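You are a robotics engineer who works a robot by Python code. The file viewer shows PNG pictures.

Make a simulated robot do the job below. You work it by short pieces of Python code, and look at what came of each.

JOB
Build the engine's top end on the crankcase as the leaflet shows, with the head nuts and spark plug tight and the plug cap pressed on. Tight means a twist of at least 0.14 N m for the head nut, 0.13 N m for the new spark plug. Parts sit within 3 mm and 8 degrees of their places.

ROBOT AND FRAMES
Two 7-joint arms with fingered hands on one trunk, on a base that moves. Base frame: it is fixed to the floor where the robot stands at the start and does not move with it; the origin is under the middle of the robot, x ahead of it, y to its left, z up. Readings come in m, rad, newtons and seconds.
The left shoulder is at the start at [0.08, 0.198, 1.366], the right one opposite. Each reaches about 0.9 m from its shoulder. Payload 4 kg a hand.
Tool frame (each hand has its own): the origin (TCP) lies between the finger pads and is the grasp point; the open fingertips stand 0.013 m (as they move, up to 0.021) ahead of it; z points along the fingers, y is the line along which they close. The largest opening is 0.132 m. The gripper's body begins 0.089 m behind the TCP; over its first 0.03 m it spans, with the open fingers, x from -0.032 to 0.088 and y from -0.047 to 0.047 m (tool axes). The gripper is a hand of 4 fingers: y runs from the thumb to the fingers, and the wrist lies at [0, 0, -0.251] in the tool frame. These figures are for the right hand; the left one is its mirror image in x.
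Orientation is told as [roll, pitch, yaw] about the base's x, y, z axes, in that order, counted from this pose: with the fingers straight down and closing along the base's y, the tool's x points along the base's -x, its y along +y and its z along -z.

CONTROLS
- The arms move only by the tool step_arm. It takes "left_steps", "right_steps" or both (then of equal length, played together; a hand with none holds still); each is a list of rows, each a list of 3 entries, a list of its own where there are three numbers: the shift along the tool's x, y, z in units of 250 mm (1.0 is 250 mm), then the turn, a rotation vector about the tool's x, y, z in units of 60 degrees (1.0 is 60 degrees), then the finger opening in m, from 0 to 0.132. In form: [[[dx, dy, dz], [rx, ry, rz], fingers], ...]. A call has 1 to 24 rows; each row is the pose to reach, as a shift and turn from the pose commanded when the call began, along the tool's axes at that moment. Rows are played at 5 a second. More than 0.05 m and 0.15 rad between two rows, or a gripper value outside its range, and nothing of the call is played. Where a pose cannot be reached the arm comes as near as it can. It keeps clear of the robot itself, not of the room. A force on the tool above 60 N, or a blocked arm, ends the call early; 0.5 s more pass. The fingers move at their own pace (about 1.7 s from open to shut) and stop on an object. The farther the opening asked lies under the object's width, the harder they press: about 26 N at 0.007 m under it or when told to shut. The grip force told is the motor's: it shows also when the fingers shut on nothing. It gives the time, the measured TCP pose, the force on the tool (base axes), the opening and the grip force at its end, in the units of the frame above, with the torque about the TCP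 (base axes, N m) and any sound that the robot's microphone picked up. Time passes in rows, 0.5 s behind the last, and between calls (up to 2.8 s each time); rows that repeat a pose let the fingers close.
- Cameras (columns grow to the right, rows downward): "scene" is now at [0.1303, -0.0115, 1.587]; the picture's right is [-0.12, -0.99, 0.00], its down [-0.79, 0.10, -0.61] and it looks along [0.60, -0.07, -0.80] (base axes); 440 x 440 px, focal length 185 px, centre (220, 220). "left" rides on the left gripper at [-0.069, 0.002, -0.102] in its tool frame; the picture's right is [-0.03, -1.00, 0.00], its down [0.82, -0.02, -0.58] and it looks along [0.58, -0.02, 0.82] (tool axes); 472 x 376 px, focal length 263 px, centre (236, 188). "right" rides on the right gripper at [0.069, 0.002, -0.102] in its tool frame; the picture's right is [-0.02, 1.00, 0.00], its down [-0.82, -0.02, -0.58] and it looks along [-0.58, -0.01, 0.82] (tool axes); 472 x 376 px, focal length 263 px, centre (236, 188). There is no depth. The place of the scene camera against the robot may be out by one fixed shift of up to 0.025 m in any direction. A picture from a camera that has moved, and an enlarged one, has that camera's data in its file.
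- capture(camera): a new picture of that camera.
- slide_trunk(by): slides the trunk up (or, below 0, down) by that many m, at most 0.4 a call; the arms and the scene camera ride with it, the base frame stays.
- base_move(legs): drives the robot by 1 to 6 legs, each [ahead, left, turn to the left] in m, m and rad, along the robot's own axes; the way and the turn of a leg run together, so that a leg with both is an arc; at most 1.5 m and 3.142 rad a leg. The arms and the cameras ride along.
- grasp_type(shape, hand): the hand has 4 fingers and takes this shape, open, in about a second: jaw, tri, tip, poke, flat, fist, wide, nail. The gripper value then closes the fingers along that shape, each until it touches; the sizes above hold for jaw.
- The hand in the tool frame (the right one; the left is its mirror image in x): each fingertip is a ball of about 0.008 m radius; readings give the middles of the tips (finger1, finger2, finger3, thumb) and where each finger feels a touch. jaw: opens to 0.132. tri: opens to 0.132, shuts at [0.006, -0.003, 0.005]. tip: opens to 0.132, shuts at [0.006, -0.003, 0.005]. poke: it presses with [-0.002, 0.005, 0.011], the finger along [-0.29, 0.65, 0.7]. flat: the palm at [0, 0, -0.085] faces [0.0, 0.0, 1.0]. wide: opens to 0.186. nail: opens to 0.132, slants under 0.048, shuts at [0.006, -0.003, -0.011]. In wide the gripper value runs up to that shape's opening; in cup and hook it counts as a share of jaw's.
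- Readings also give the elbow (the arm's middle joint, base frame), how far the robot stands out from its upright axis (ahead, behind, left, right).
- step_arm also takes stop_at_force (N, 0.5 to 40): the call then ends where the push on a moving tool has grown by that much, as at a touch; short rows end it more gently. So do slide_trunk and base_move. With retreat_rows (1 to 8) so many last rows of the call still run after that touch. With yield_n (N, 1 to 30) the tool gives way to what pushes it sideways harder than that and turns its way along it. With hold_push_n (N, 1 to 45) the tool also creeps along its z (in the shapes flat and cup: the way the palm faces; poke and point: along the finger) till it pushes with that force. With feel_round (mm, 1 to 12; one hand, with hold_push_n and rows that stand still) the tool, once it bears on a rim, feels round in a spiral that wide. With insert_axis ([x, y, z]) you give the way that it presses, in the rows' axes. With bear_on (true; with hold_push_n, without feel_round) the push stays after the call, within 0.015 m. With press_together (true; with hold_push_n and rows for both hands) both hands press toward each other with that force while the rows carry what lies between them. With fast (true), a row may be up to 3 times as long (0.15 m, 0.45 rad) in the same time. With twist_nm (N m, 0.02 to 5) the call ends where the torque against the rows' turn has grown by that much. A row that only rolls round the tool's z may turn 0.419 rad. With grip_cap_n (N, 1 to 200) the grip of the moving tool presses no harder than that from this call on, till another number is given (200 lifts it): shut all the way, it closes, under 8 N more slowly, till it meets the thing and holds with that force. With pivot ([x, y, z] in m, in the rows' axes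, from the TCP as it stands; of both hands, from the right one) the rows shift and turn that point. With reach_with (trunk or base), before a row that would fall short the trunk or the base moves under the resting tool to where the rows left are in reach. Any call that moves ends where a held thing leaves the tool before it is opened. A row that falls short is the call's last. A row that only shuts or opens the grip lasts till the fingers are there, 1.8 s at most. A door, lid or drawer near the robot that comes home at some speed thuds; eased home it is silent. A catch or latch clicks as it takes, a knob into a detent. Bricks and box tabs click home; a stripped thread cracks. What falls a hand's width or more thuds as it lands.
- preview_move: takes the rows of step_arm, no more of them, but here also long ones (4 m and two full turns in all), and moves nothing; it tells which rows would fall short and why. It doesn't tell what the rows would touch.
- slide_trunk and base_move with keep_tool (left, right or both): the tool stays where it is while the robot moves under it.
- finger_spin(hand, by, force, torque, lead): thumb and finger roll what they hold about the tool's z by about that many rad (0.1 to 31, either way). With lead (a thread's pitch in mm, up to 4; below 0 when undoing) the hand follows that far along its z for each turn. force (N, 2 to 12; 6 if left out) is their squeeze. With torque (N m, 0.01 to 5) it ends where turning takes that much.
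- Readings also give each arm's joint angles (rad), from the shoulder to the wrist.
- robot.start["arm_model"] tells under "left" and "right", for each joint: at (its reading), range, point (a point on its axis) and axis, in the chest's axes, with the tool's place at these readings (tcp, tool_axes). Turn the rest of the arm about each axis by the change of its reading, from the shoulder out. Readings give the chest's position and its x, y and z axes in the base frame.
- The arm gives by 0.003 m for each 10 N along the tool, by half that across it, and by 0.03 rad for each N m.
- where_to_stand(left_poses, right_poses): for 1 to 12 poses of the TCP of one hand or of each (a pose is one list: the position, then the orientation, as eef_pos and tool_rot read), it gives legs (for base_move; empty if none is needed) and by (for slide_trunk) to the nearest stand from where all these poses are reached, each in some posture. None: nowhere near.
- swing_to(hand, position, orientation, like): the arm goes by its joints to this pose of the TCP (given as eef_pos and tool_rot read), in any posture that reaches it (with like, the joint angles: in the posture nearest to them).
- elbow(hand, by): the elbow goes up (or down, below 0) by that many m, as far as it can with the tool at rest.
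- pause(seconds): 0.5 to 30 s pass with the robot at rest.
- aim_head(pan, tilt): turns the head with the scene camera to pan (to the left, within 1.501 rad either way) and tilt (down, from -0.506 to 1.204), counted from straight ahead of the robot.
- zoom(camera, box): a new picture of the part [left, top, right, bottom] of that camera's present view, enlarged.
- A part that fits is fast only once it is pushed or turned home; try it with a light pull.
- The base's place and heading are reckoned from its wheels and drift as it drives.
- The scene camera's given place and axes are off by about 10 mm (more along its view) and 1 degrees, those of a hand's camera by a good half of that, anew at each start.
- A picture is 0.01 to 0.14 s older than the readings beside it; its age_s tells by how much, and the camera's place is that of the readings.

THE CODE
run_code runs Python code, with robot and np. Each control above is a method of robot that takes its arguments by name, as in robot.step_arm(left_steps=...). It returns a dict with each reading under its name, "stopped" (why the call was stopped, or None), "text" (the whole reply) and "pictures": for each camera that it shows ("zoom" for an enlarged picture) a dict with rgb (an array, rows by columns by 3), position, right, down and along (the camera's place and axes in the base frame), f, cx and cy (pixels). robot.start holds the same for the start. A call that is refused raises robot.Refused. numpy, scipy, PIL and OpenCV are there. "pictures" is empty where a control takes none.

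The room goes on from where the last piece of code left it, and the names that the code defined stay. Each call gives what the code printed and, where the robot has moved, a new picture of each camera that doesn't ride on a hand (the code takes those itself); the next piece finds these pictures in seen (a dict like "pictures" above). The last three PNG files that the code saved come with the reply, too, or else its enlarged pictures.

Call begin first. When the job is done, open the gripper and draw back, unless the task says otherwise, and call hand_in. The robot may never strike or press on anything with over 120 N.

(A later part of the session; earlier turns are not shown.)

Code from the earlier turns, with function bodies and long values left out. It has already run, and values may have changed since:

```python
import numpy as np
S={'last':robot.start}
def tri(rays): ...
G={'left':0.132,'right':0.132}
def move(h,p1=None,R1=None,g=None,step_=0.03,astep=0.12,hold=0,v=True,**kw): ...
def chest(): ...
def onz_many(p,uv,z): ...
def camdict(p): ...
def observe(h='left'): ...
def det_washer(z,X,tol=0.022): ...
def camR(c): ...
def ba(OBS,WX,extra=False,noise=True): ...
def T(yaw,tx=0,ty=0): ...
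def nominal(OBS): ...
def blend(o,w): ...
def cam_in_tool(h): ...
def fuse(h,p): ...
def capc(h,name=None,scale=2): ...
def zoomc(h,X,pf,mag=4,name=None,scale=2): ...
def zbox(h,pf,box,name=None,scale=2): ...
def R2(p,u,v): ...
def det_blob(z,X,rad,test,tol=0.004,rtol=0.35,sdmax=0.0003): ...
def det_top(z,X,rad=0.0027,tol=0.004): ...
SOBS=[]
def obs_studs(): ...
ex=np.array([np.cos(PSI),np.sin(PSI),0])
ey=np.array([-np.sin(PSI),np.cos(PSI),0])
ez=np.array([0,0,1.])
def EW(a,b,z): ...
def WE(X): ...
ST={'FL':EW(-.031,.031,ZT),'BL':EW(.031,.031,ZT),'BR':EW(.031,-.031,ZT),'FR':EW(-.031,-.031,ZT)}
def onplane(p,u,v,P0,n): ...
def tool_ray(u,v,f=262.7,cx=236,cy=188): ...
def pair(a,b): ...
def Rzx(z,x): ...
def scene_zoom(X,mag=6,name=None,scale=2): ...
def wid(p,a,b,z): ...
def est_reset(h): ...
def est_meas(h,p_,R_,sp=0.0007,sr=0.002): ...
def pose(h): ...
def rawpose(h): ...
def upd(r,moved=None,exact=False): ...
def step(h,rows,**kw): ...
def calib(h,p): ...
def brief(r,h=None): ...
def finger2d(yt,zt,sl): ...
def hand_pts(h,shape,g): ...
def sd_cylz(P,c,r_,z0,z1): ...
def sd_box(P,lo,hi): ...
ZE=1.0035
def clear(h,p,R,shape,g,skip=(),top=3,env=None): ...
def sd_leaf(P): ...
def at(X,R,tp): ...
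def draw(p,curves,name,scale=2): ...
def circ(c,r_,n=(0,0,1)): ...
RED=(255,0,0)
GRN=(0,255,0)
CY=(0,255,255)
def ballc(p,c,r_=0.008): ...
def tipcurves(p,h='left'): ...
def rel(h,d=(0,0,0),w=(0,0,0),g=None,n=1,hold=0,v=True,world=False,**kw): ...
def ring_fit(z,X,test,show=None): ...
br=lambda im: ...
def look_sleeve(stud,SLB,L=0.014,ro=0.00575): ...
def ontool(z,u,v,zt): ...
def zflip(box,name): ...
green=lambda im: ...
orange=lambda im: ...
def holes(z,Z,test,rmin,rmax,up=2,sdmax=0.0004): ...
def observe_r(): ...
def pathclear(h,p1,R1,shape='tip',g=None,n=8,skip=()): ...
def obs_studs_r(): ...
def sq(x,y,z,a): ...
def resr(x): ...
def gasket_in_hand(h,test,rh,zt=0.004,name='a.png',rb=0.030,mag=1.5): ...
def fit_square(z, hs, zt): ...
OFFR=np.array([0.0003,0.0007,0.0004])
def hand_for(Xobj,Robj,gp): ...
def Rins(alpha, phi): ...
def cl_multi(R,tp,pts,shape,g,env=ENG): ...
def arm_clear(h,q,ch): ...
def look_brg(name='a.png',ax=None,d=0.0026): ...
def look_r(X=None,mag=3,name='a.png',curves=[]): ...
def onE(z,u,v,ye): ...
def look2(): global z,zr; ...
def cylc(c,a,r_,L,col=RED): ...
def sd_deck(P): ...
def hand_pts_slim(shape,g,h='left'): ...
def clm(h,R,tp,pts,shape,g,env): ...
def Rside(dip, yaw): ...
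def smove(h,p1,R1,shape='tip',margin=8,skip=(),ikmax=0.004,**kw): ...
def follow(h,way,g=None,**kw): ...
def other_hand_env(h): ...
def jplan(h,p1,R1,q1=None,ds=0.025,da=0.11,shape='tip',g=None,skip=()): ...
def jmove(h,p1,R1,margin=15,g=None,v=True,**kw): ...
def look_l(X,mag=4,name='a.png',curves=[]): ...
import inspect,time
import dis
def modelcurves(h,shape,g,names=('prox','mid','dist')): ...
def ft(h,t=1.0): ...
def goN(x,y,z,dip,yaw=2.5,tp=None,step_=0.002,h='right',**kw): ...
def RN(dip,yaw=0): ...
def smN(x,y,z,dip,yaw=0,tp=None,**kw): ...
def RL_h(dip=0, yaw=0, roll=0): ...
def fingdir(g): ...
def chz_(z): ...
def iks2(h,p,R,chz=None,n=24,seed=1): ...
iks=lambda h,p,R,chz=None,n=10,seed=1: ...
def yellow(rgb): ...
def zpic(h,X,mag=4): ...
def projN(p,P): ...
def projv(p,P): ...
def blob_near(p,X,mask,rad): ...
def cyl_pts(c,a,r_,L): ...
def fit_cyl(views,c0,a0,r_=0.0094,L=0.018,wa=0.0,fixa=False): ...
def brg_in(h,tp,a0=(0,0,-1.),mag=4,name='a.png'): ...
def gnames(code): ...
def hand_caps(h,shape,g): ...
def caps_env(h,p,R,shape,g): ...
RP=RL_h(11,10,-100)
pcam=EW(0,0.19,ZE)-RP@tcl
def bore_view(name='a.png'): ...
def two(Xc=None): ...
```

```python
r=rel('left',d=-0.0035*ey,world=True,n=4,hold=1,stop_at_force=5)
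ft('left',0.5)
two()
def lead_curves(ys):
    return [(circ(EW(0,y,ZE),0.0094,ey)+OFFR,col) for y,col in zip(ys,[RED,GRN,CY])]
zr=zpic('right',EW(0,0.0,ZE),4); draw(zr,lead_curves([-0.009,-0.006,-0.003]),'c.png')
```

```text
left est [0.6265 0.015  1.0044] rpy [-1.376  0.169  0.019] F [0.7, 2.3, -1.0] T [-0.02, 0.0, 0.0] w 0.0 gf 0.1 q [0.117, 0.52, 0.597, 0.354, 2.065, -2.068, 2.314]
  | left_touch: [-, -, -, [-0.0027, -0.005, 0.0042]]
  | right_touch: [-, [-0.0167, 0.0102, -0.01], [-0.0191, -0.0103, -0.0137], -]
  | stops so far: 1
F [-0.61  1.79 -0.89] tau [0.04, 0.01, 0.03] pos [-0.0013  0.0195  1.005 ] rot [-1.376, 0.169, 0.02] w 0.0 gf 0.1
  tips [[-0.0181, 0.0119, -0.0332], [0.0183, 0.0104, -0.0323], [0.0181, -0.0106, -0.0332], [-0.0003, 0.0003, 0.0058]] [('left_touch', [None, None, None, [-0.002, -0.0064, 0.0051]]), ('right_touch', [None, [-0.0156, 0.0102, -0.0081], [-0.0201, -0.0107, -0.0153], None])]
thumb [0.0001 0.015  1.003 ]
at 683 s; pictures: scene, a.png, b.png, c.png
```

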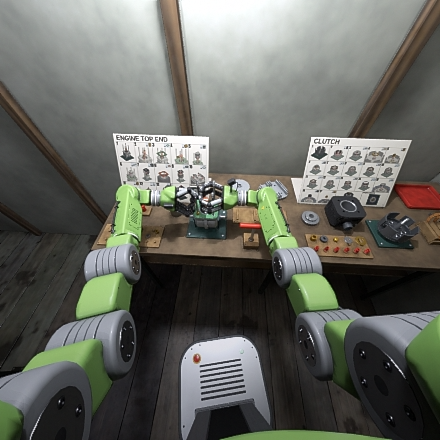

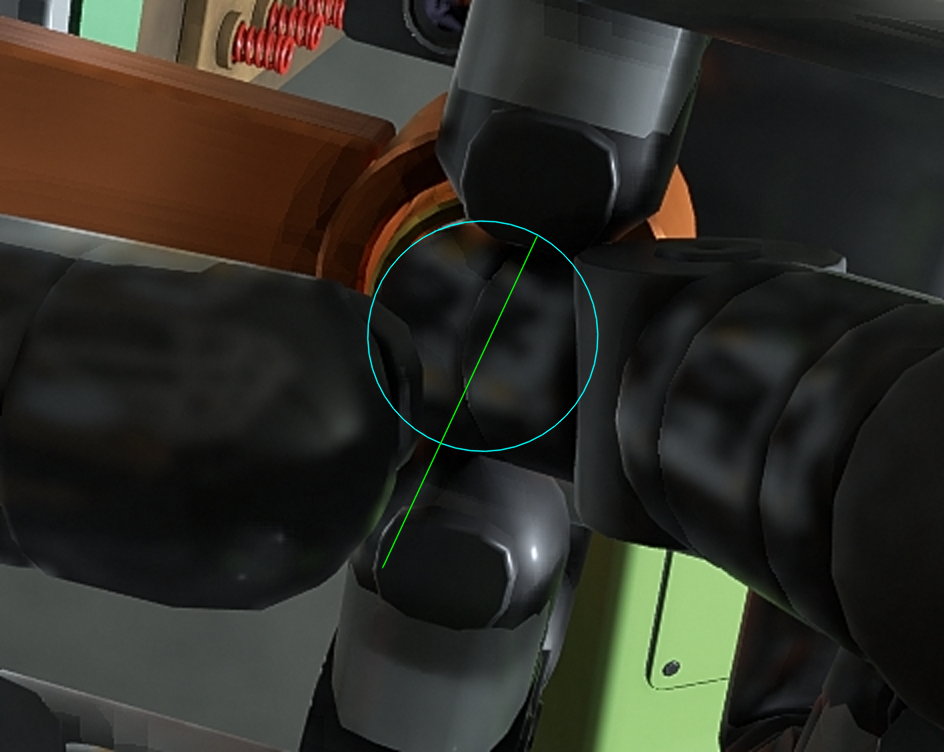

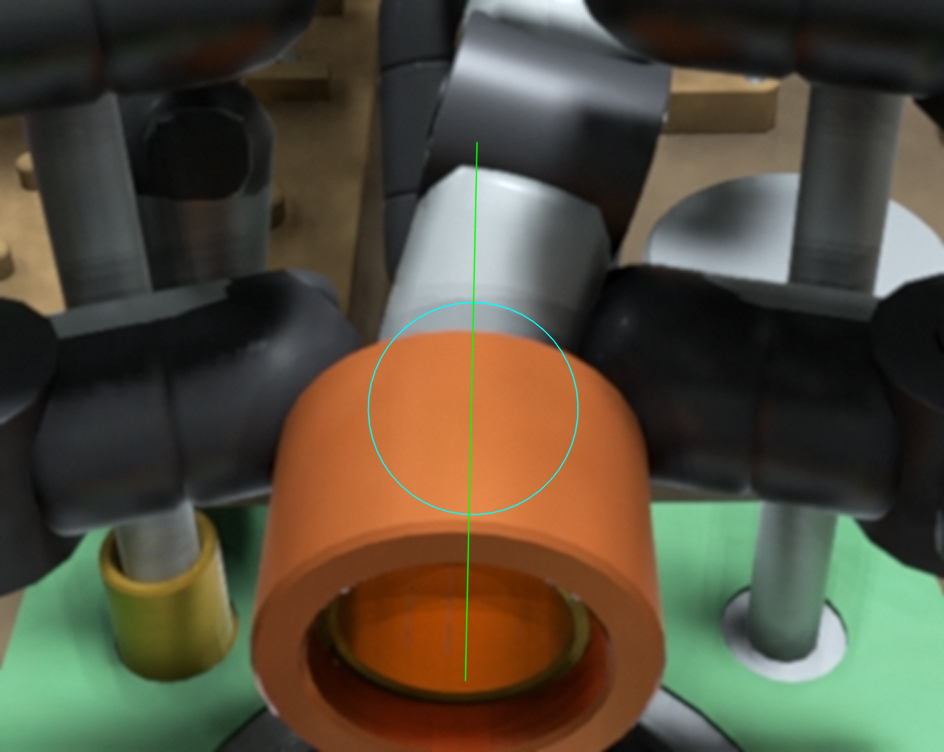

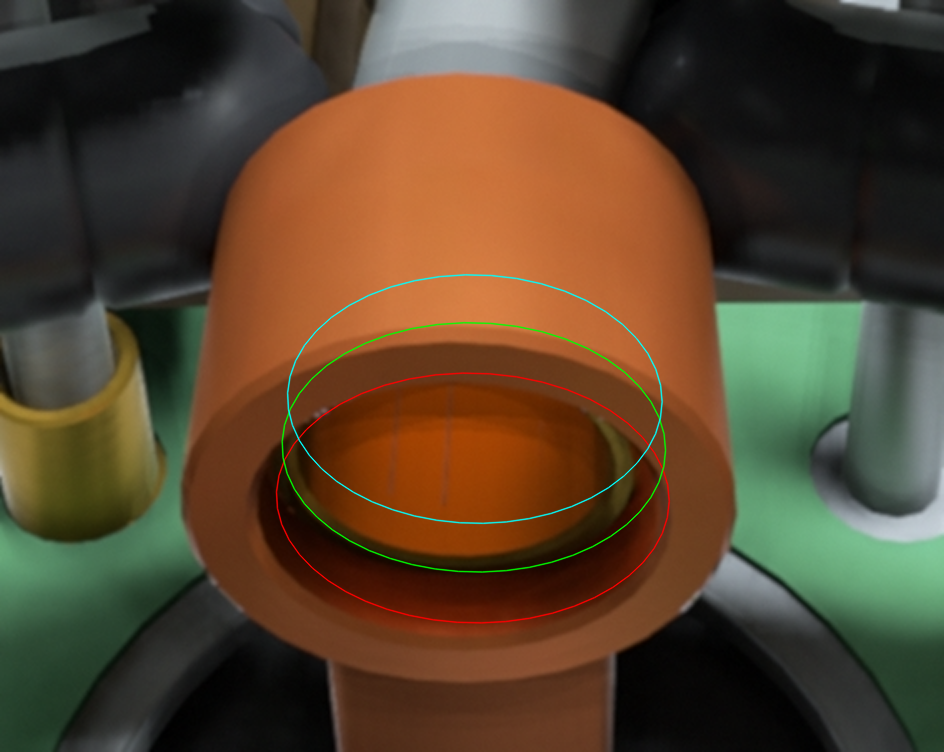

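```python
r=rel('left',d=-0.0033*ey,world=True,n=4,hold=1,stop_at_force=5)
ft('left',0.5)
two()
zr=zpic('right',EW(0,0.0,ZE),4); draw(zr,lead_curves([-0.009,-0.006,-0.003]),'c.png')
```

```text
left est [0.6256 0.0116 1.0046] rpy [-1.376  0.169  0.02 ] F [-0.1, 2.7, 0.9] T [0.04, -0.03, -0.06] w 0.0 gf 0.1 q [0.11, 0.51, 0.606, 0.361, 2.061, -2.059, 2.314]
  | left_touch: [-, [0.0224, 0.0306, -0.0177], -, [-0.004, -0.0058, 0.0027]]
  | right_touch: [-, [-0.0154, 0.0092, -0.0077], [-0.0189, -0.0135, -0.017], -]
  | stops so far: 1
F [-0.22  1.99 -0.25] tau [0.04, -0.02, -0.01] pos [-0.0018  0.0176  1.0047] rot [-1.376, 0.169, 0.02] w 0.0 gf 0.2
  tips [[-0.0181, 0.0119, -0.0332], [0.0174, 0.0111, -0.0337], [0.0181, -0.0106, -0.0332], [-0.0003, 0.0003, 0.0058]] [('left_touch', [None, [0.0222, 0.0305, -0.0177], None, [-0.0065, -0.0062, 0.0026]]), ('right_touch', [None, [-0.0158, 0.0089, -0.0088], None, None])]
thumb [-0.0001  0.0118  1.0032]
at 685 s; pictures: scene, a.png, b.png, c.png
```

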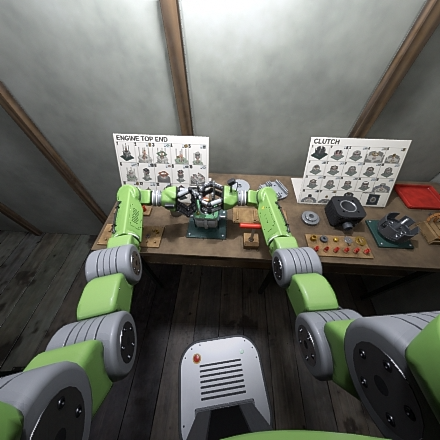

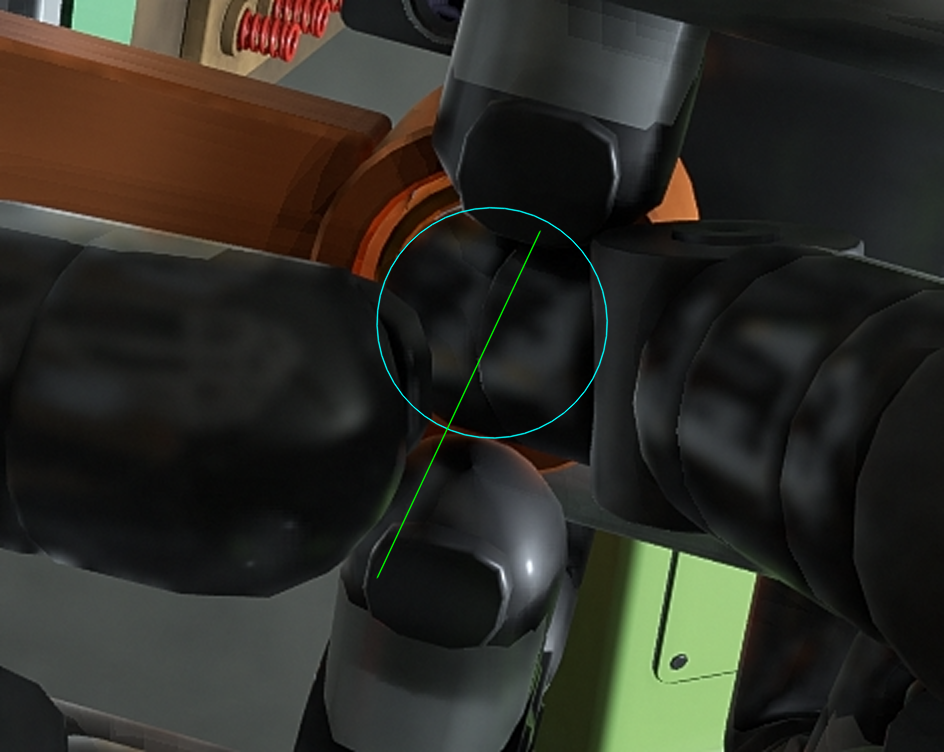

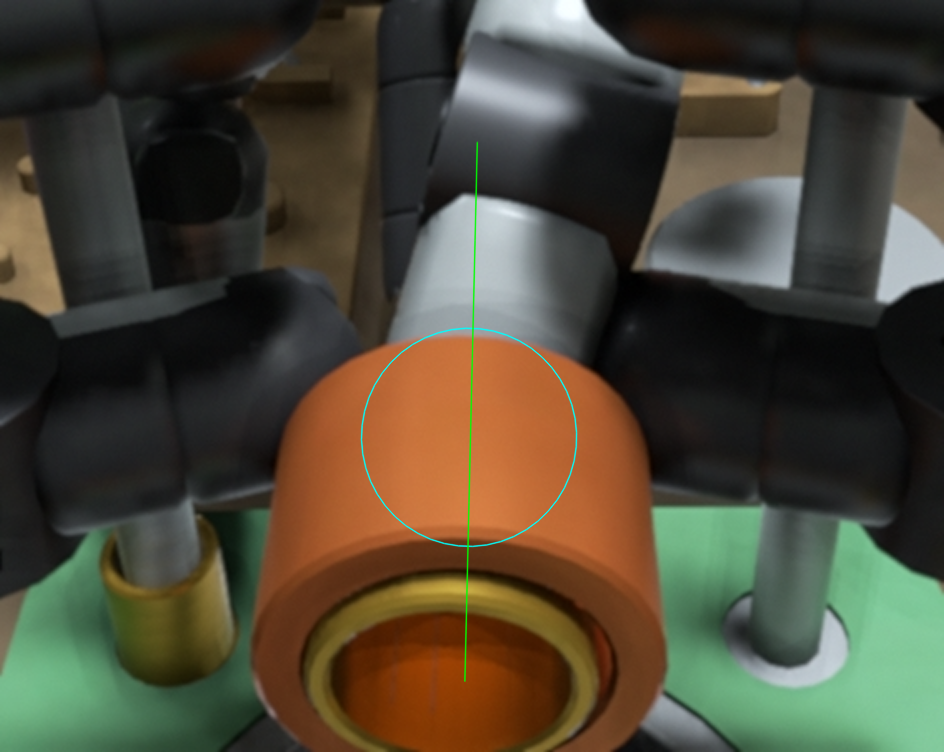

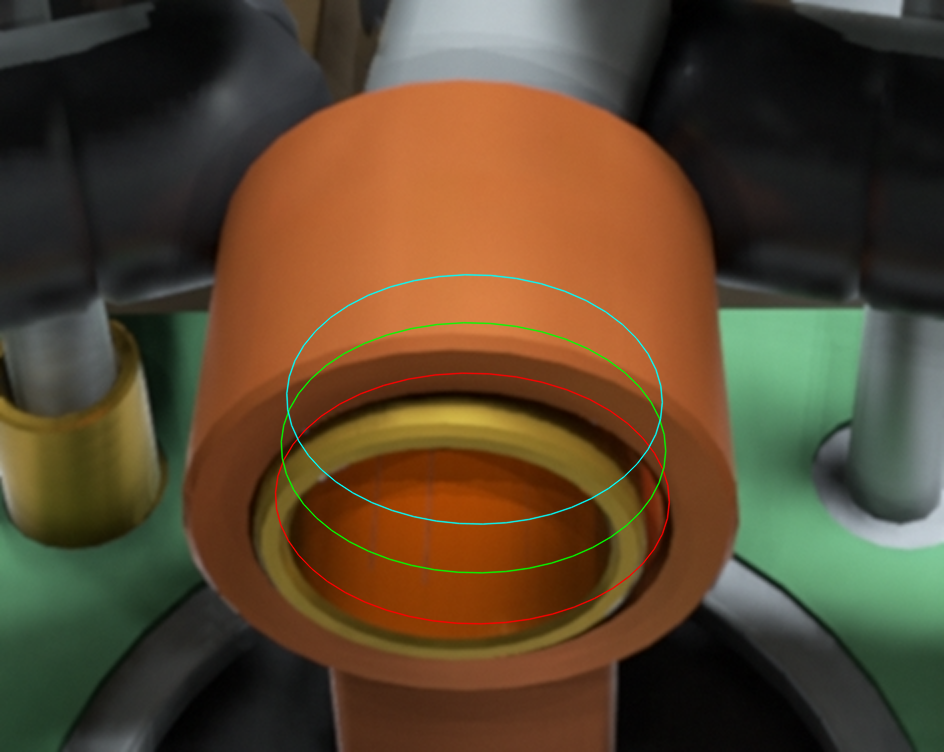

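```python
r=rel('left',d=0.006*ey,world=True,n=4,hold=0)
r=rel('left',d=0.03*ey,world=True,n=4,hold=1)
zr=zpic('right',EW(0,0.0,ZE),4); draw(zr,[],'c.png')
look_l(EW(0,0.009,ZE),5,'a.png')
scene_zoom(EW(0,0.0,1.0),10,'b.png');
```

```text
left est [0.6267 0.0176 1.0046] rpy [-1.376  0.168  0.02 ] F [-0.3, 0.1, 0.3] T [0.01, 0.03, 0.0] w 0.0 gf 0.1 q [0.119, 0.525, 0.592, 0.349, 2.065, -2.072, 2.311]
  | left_touch: [-, -, -, [-0.0086, -0.0056, 0.0021]]
  | right_touch: [-, [-0.0157, 0.0102, -0.0044], [-0.019, -0.0126, -0.0156], -]
  | stops so far: 1
left est [0.6325 0.0465 1.0047] rpy [-1.376  0.168  0.02 ] F [-0.5, 0.3, 0.5] T [0.01, 0.04, -0.03] w 0.0 gf 0.0 q [0.169, 0.604, 0.532, 0.297, 2.091, -2.135, 2.304]
  | stops so far: 1
at 688 s; pictures: scene, c.png, a.png, b.png
```

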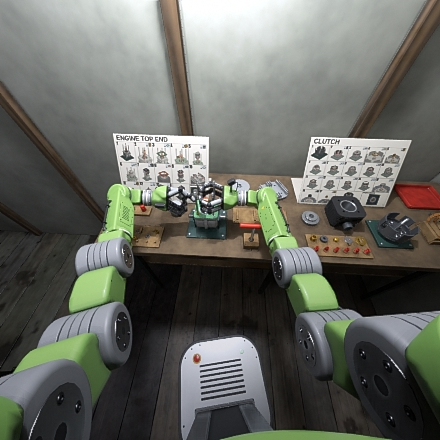

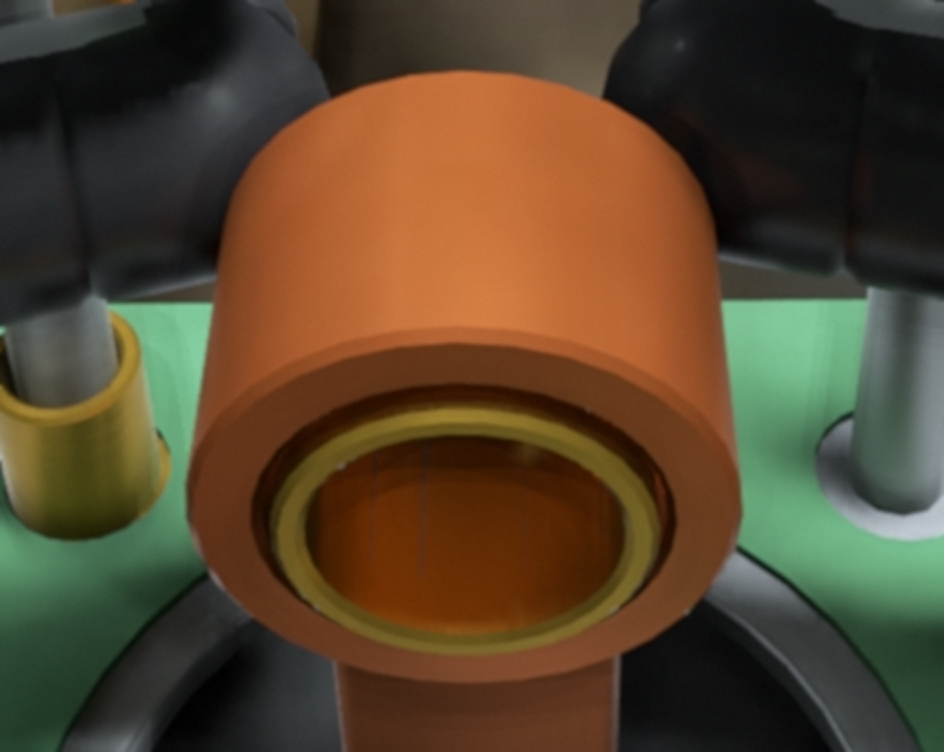

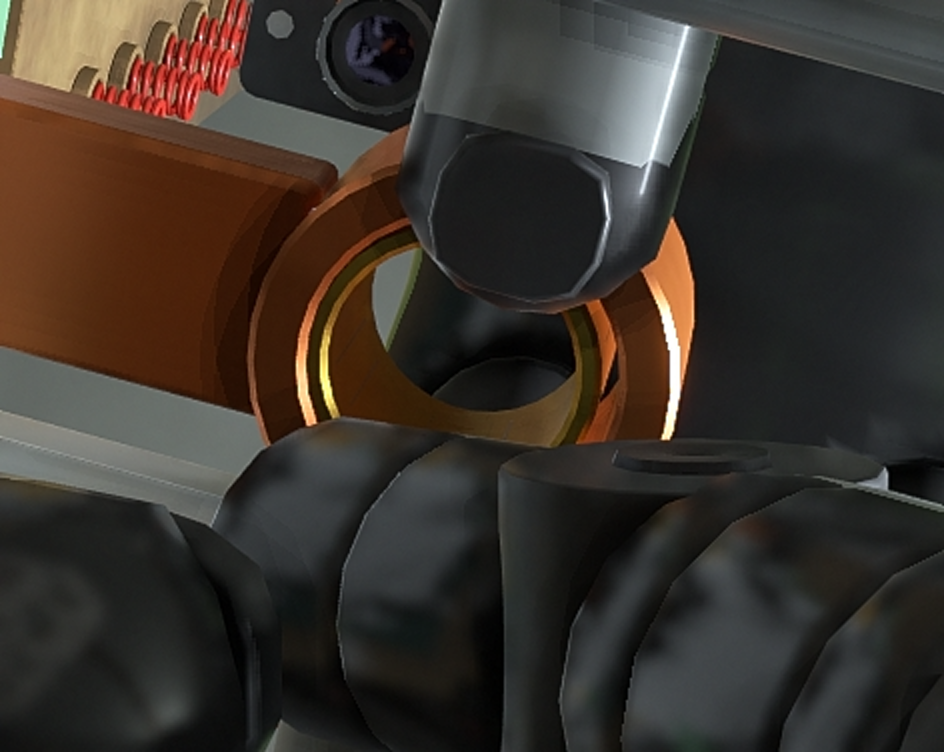

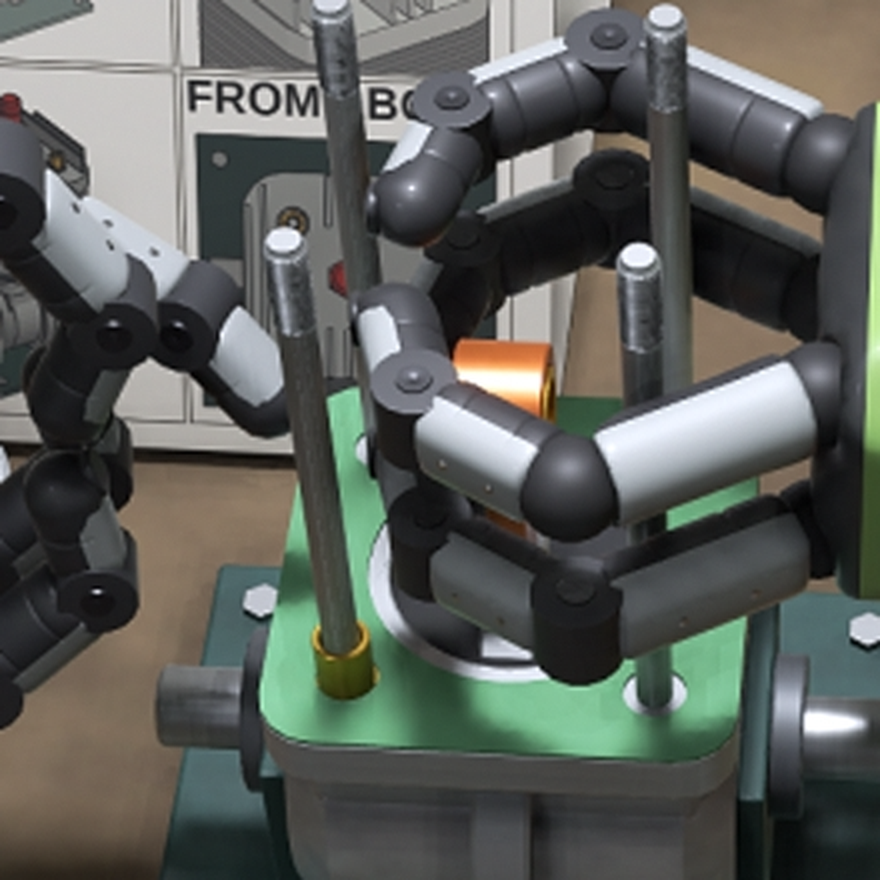

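```python
r=rel('right',d=0.002*ey,g=0.03,world=True,n=3,hold=0)
r=goN(0.0,0.017,1.04,0,1.2,step_=0.008,stop_at_force=8)
r=goN(0.0,0.010,1.125,0,1.2,step_=0.02)
r=move('left',pcam,RP,step_=0.02)
zl=bore_view('a.png')
scene_zoom(EW(0.03,0.08,0.95),4,'b.png')
scene_zoom(EW(0.2,0.09,1.03),5,'c.png');
```

```text
right est [0.6289 0.0228 1.0232] rpy [ 0.579  1.57  -1.161] F [0.4, 0.0, 0.4] T [0.0, 0.01, -0.02] w 0.03 gf 0.0 q [0.056, 0.246, 0.798, 0.424, 2.124, -1.756, 0.436]
  | stops so far: 1
right est [0.6285 0.0216 1.058 ] rpy [-0.135  1.57  -1.875] F [-0.6, -0.2, -1.1] T [0.0, -0.02, -0.03] w 0.03 gf 0.0 q [0.059, 0.201, 0.892, 0.473, 2.115, -1.759, 0.534]
  | stops so far: 1
right est [0.6278 0.0145 1.143 ] rpy [-0.153  1.57  -1.893] F [-0.3, -0.1, 0.6] T [0.02, 0.02, 0.0] w 0.03 gf 0.0 q [0.072, 0.161, 1.073, 0.538, 2.103, -1.778, 0.752]
  | stops so far: 1
left est [0.5904 0.0791 0.9954] rpy [-1.376  0.17   0.019] F [0.2, 0.6, 0.4] T [-0.03, 0.04, -0.01] w 0.0 gf 0.1 q [0.248, 0.358, 0.749, 0.377, 2.171, -2.269, 2.421]
  | stops so far: 1
at 694 s; pictures: scene, a.png, b.png, c.png
```

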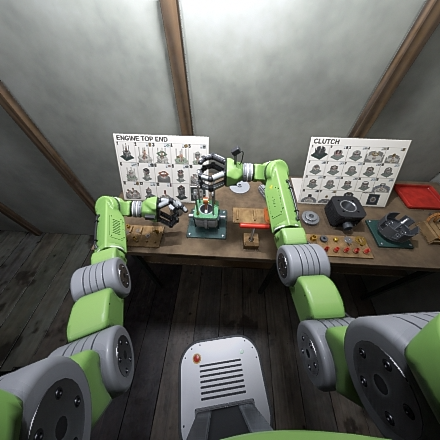

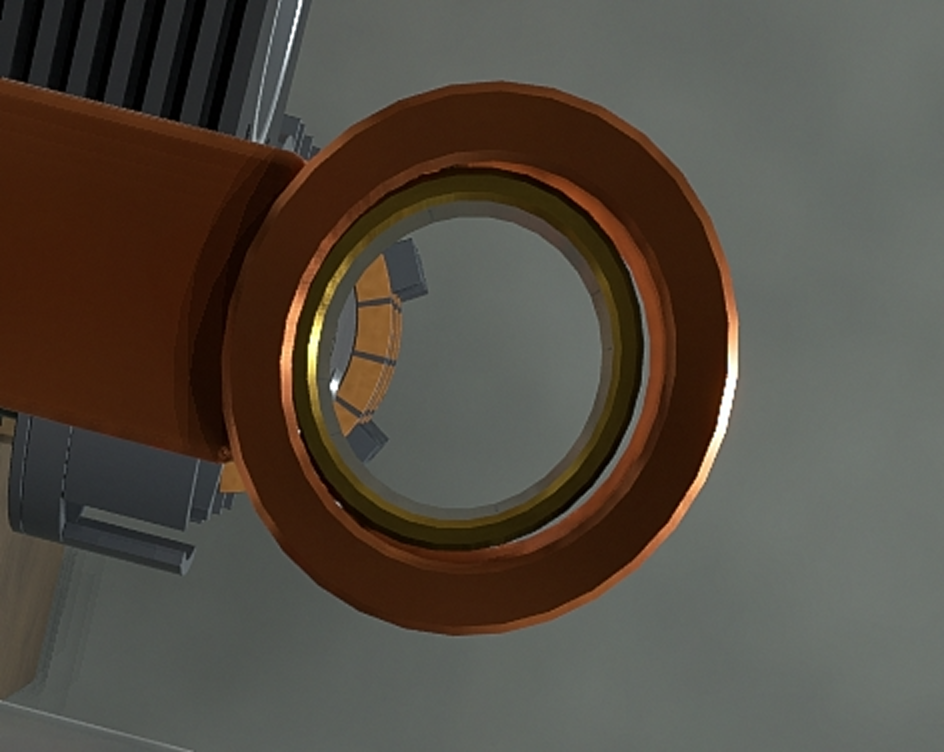

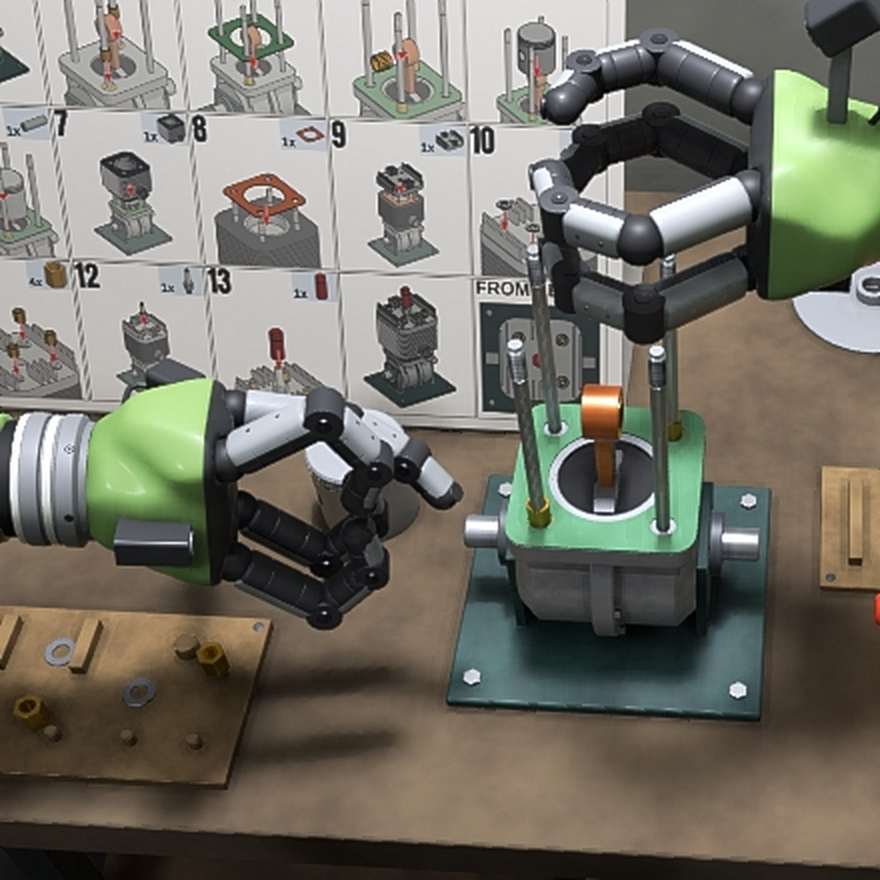

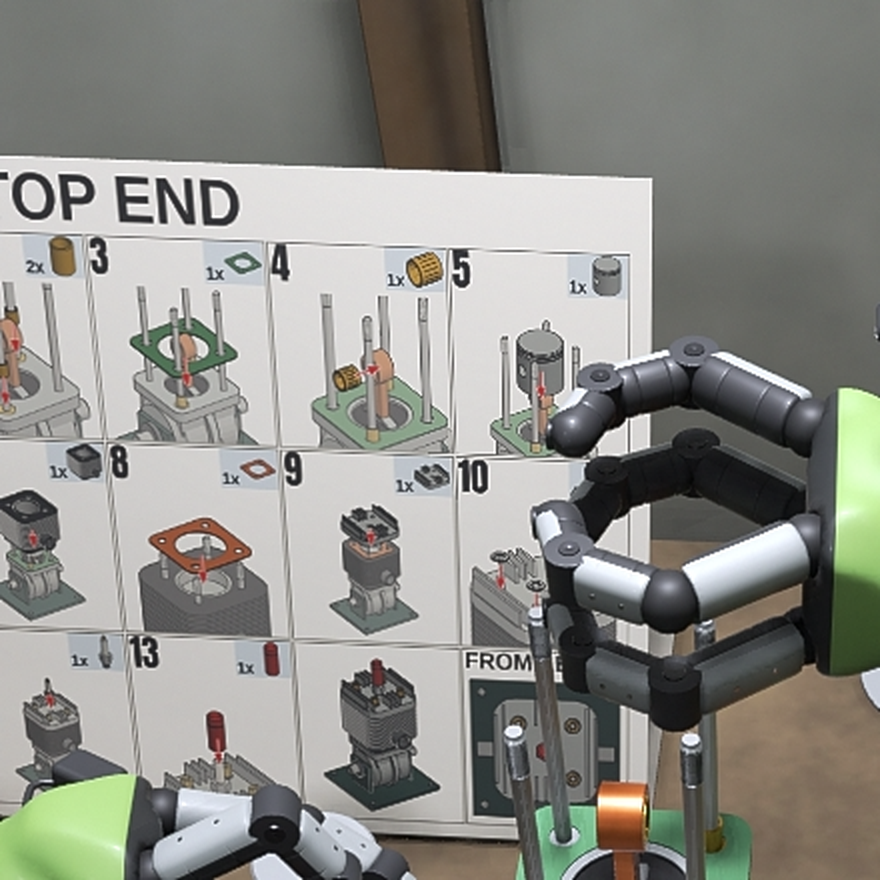

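```python
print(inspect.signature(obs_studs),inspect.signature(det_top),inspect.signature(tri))
print(ST)
r=move('left',EW(-0.06,0.15,1.04),RP,step_=0.03)
r=robot.grasp_type(shape='tip',hand='left'); upd(r); G['left']=0.1
r=robot.grasp_type(shape='tip',hand='right'); upd(r); G['right']=0.1
r=robot.slide_trunk(by=0.07); upd(r,'both'); print(chest()[0])
dis.dis(obs_studs)
```

```text
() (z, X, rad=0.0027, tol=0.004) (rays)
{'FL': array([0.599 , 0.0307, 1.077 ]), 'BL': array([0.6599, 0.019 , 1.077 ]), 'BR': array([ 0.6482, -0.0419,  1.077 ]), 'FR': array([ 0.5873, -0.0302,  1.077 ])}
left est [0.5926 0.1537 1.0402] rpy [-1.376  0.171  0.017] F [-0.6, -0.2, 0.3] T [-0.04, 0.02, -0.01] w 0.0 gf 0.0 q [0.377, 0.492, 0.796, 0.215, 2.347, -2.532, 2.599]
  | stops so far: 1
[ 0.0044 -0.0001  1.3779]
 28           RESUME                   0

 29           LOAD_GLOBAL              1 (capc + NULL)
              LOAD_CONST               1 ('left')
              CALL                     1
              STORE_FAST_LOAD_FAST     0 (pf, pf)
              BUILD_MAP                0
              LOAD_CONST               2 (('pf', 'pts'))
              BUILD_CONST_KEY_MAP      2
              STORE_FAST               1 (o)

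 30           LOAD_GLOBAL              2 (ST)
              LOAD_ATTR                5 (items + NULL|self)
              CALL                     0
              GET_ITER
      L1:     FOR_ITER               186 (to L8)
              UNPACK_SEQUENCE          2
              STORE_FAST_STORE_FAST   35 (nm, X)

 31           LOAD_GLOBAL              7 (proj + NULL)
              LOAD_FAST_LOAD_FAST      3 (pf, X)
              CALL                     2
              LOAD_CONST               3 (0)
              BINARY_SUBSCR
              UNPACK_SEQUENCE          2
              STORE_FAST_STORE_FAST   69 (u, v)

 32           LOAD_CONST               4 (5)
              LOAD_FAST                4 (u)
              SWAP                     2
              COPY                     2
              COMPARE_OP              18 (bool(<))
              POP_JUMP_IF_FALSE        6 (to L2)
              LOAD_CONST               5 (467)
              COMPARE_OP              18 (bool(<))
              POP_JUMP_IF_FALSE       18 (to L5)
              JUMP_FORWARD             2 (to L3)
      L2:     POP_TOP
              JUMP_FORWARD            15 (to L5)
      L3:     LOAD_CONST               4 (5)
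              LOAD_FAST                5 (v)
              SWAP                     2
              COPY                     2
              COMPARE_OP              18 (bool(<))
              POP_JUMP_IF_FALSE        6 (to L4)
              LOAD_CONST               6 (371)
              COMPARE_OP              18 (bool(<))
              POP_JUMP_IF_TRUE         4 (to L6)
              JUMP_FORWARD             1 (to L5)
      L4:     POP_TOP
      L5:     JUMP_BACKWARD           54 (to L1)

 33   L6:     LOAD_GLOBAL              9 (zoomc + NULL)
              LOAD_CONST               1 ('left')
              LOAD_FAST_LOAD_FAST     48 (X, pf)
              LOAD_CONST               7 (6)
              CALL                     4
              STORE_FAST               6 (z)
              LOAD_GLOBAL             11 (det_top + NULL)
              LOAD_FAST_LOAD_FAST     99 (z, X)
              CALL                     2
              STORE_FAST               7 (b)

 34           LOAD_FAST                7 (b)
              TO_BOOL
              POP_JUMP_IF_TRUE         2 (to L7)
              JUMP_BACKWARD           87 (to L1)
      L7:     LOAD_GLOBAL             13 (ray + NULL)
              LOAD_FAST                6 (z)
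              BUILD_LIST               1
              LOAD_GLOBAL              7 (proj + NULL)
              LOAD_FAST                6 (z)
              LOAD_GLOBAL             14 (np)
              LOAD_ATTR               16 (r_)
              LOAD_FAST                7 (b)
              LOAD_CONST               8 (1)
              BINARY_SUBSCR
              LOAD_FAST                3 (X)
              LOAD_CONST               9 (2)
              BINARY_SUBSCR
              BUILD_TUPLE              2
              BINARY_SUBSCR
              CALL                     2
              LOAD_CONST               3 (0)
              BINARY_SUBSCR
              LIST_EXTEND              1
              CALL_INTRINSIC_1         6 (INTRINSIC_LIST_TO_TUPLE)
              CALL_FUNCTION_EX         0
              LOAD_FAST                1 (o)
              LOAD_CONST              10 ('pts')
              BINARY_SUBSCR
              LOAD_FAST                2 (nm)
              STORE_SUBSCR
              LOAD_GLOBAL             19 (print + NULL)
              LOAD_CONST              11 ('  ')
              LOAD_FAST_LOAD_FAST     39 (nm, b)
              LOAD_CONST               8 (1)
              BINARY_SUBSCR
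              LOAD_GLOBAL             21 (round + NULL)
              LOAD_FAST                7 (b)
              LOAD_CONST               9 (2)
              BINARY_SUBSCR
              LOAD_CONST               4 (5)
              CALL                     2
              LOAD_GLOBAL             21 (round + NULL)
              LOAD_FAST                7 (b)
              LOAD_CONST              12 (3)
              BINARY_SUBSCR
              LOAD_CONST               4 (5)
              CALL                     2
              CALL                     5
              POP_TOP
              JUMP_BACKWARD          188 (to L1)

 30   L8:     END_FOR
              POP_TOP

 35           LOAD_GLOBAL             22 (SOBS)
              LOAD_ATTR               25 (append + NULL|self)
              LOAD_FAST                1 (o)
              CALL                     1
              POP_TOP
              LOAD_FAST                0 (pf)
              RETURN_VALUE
at 698 s; pictures: scene
```

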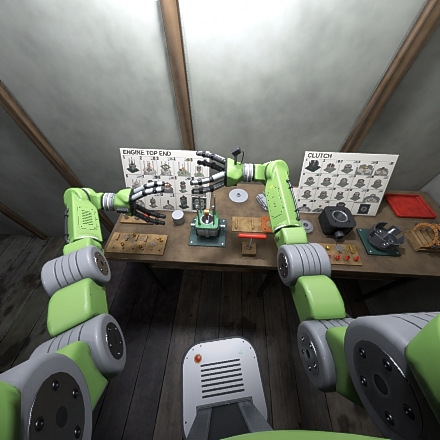

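```python
r=robot.base_move(legs=[[0.08,0,0]]); upd(r,'both'); est_reset('left'); est_reset('right')
print(r['stopped'],r['robot x, y, heading'],chest())
r=smove('right',EW(0.0,-0.17,1.2),RN(25,0),g=0.06)
for nm,R,P in [('a',RL_h(60,5),EW(0,0.10,1.12)),('b',Rzx(-ez,ey),EW(0,0.04,1.14))]:
    print(iks('left',P,R,n=6)[:2], clear('left',P,R,'tip',0.1))
print(S['last']['left_joint angles'])
```

```text
None [0.078, 0.0007, -0.0] (array([ 0.0867, -0.0003,  1.3776]), array([[ 1.    ,  0.0021,  0.0051],
       [-0.0021,  1.    ,  0.0005],
       [-0.0051, -0.0005,  1.    ]]))
right est [ 0.5907 -0.1728  1.2   ] rpy [ 0.004  1.133 -1.756] F [-0.3, 0.9, -0.2] T [-0.01, -0.03, 0.0] w 0.0592 gf 0.1 q [0.478, -0.187, 1.55, 0.648, 2.381, -2.658, 1.417]
  | stops so far: 1
[(array([ 0.05,  0.21,  1.27,  0.57,  1.85, -2.82,  1.39]), (209, 'studFL', 2))] [(59.9, 'studFL', 'dist'), (67.7, 'studBL', 'dist'), (109.0, 'studFR', 'dist')]
[(array([-0.33,  0.31,  1.44,  0.31,  1.29, -2.86,  1.43]), (199, 'studFL', 2))] [(54.9, 'studBL', 'dist'), (54.9, 'studFL', 'dist'), (72.3, 'studBR', 'dist')]
[0.375, 0.489, 0.796, 0.227, 2.354, -2.538, 2.618]
at 702 s; pictures: scene
```

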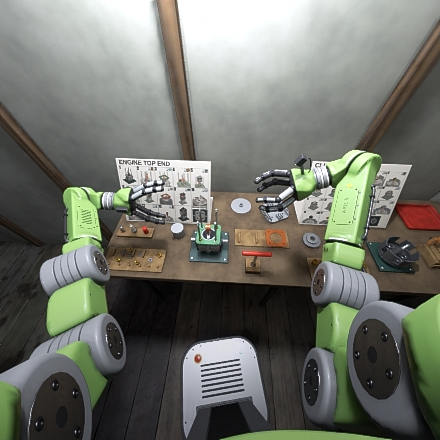

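```python
r=robot.slide_trunk(by=0.04); upd(r,'both'); print(chest()[0])
n0=len(SOBS)
R=RL_h(35,15); r=smove('left',EW(-0.02,0.11,1.10),R,astep=0.12,hold=1)
pf=obs_studs(); draw(pf,[(circ(X,0.004),RED) for X in ST.values()],'a.png')
R=RL_h(45,55); print(iks('left',EW(-0.09,0.05,1.11),R,n=3)[:1])
r=smove('left',EW(-0.09,0.05,1.11),R,astep=0.12,hold=1)
pf=obs_studs(); draw(pf,[(circ(X,0.004),RED) for X in ST.values()],'b.png')
for k in ST:
    rays=[o['pts'][k] for o in SOBS[n0:] if k in o['pts']]
    if len(rays)>1: print(k,tri(rays),ST[k])
```

```text
[ 0.0842 -0.0002  1.4133]
left est [0.6248 0.105  1.0993] rpy [-0.003 -0.957 -1.495] F [0.5, -0.6, -0.2] T [0.01, -0.03, -0.05] w 0.0982 gf 0.0 q [0.248, 0.08, 0.792, 1.103, 2.032, -2.512, 1.243]
  | stops so far: 1
   FL [0.5986 0.0293] 0.00289 4e-05
   BL [0.6599 0.0175] 0.00286 4e-05
   BR [ 0.648  -0.0439] 0.0029 5e-05
   FR [ 0.5866 -0.0322] 0.00287 4e-05
[(array([-0.03, -0.57,  0.92,  1.92,  1.17, -2.  ,  1.67]), (261, 'studFL', 3))]
left est [0.5454 0.0613 1.1097] rpy [ 0.002 -0.786 -0.801] F [-0.2, -0.1, -0.3] T [-0.01, -0.02, -0.03] w 0.0982 gf 0.0 q [-0.028, -0.562, 0.911, 1.92, 1.178, -2.0, 1.667]
  | stops so far: 1
   FL [0.5998 0.0299] 0.00293 3e-05
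   BL [0.6612 0.0181] 0.0029 4e-05
   FR [ 0.588  -0.0316] 0.00292 3e-05
FL (array([0.5989, 0.0305, 1.0787]), [0.00017801513370629786, 0.0001780151337064366]) [0.599  0.0307 1.077 ]
BL (array([0.6596, 0.0188, 1.0786]), [0.00018464670750277857, 0.00018464670750266177]) [0.6599 0.019  1.077 ]
FR (array([ 0.5871, -0.0301,  1.0788]), [0.00021438856768007535, 0.00021438856767995616]) [ 0.5873 -0.0302  1.077 ]
at 709 s; pictures: scene, a.png, b.png
```

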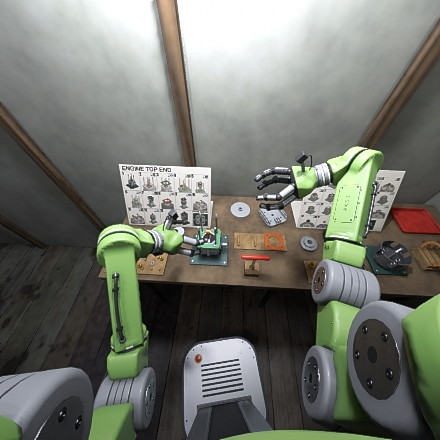

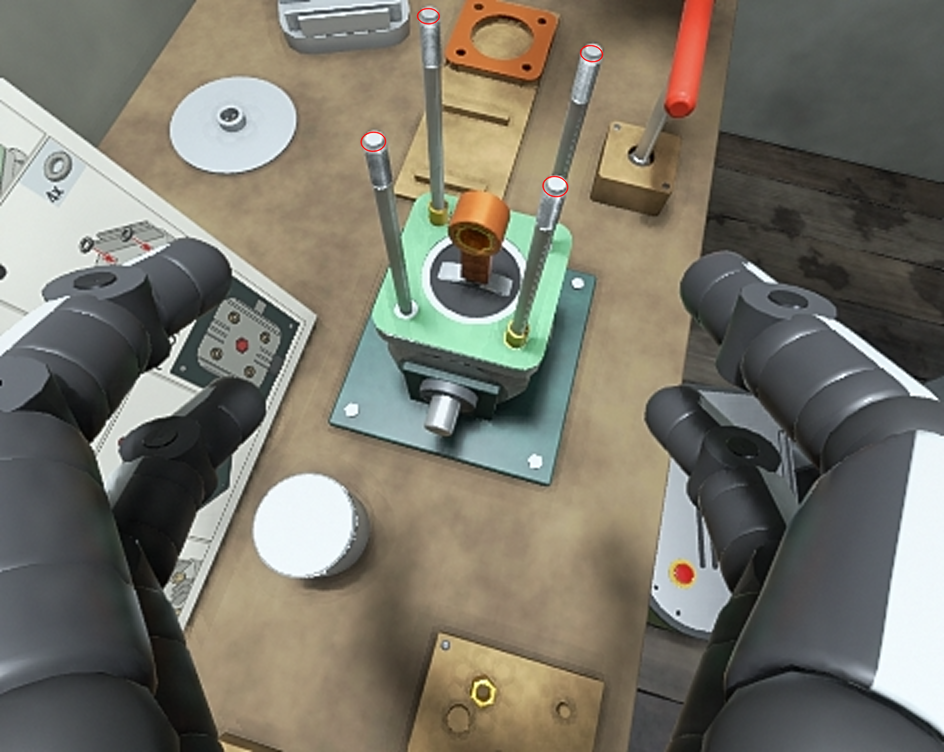

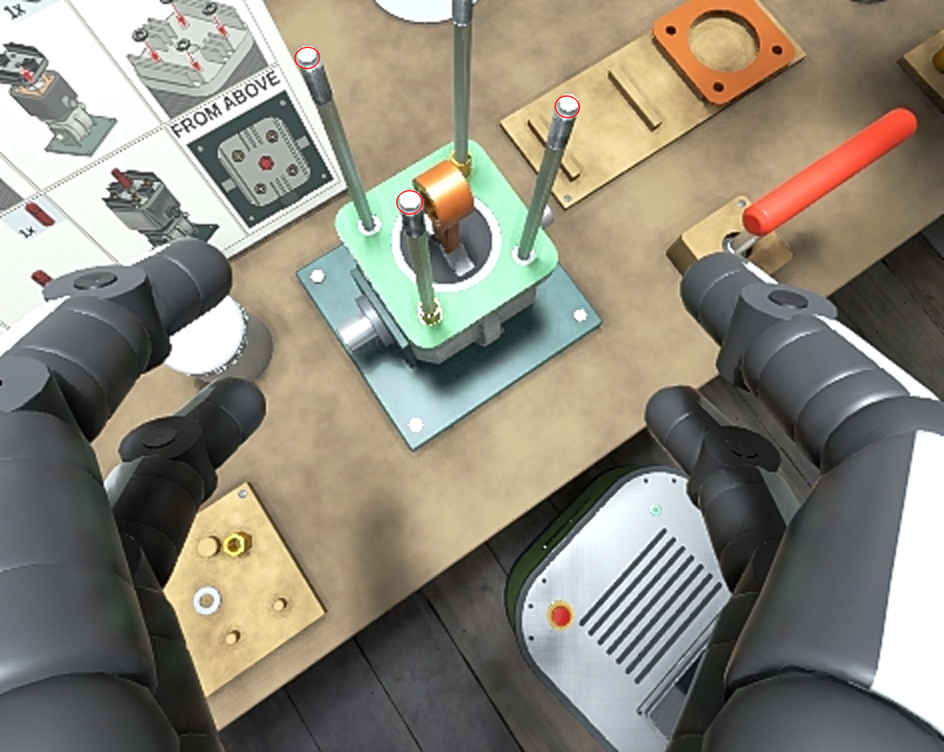

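```python
XP=np.array([0.7085,0.1333,0.877]); print(WE(XP))
R=RL_h(25,30); P=EW(0.005,0.205,0.965)
print(iks('left',P,R,n=3)[:1],clear('left',P,R,'tip',0.1))
r=smove('left',EW(-0.04,0.17,1.07),RL_h(35,35),astep=0.12)
r=smove('left',P,R,astep=0.12,hold=1)
zA=zpic('left',XP,3); draw(zA,cylc(XP,ez,0.025,0.05),'a.png')
capc('left','b.png');
```

```text
[0.0571 0.1524 0.877 ]
[(array([ 0.46,  0.31,  0.32,  0.86,  1.8 , -2.02,  0.54]), (144, 'block', 3))] [(18.8, 'block', 'dist'), (66.2, 'piston', 'dist'), (73.9, 'n1', 'dist')]
left est [0.6162 0.1687 1.0683] rpy [-0.    -0.963 -1.152] F [0.4, 0.9, -0.1] T [-0.02, 0.02, -0.01] w 0.0982 gf 0.0 q [0.408, -0.138, 0.782, 1.319, 1.794, -2.229, 1.126]
  | stops so far: 1
left est [0.6665 0.1947 0.9637] rpy [ 0.006 -1.134 -1.243] F [-1.0, -1.0, -0.8] T [-0.03, 0.02, -0.01] w 0.0982 gf 0.1 q [0.463, 0.286, 0.361, 0.833, 1.794, -2.018, 0.527]
  | stops so far: 1
at 713 s; pictures: scene, a.png, b.png
```

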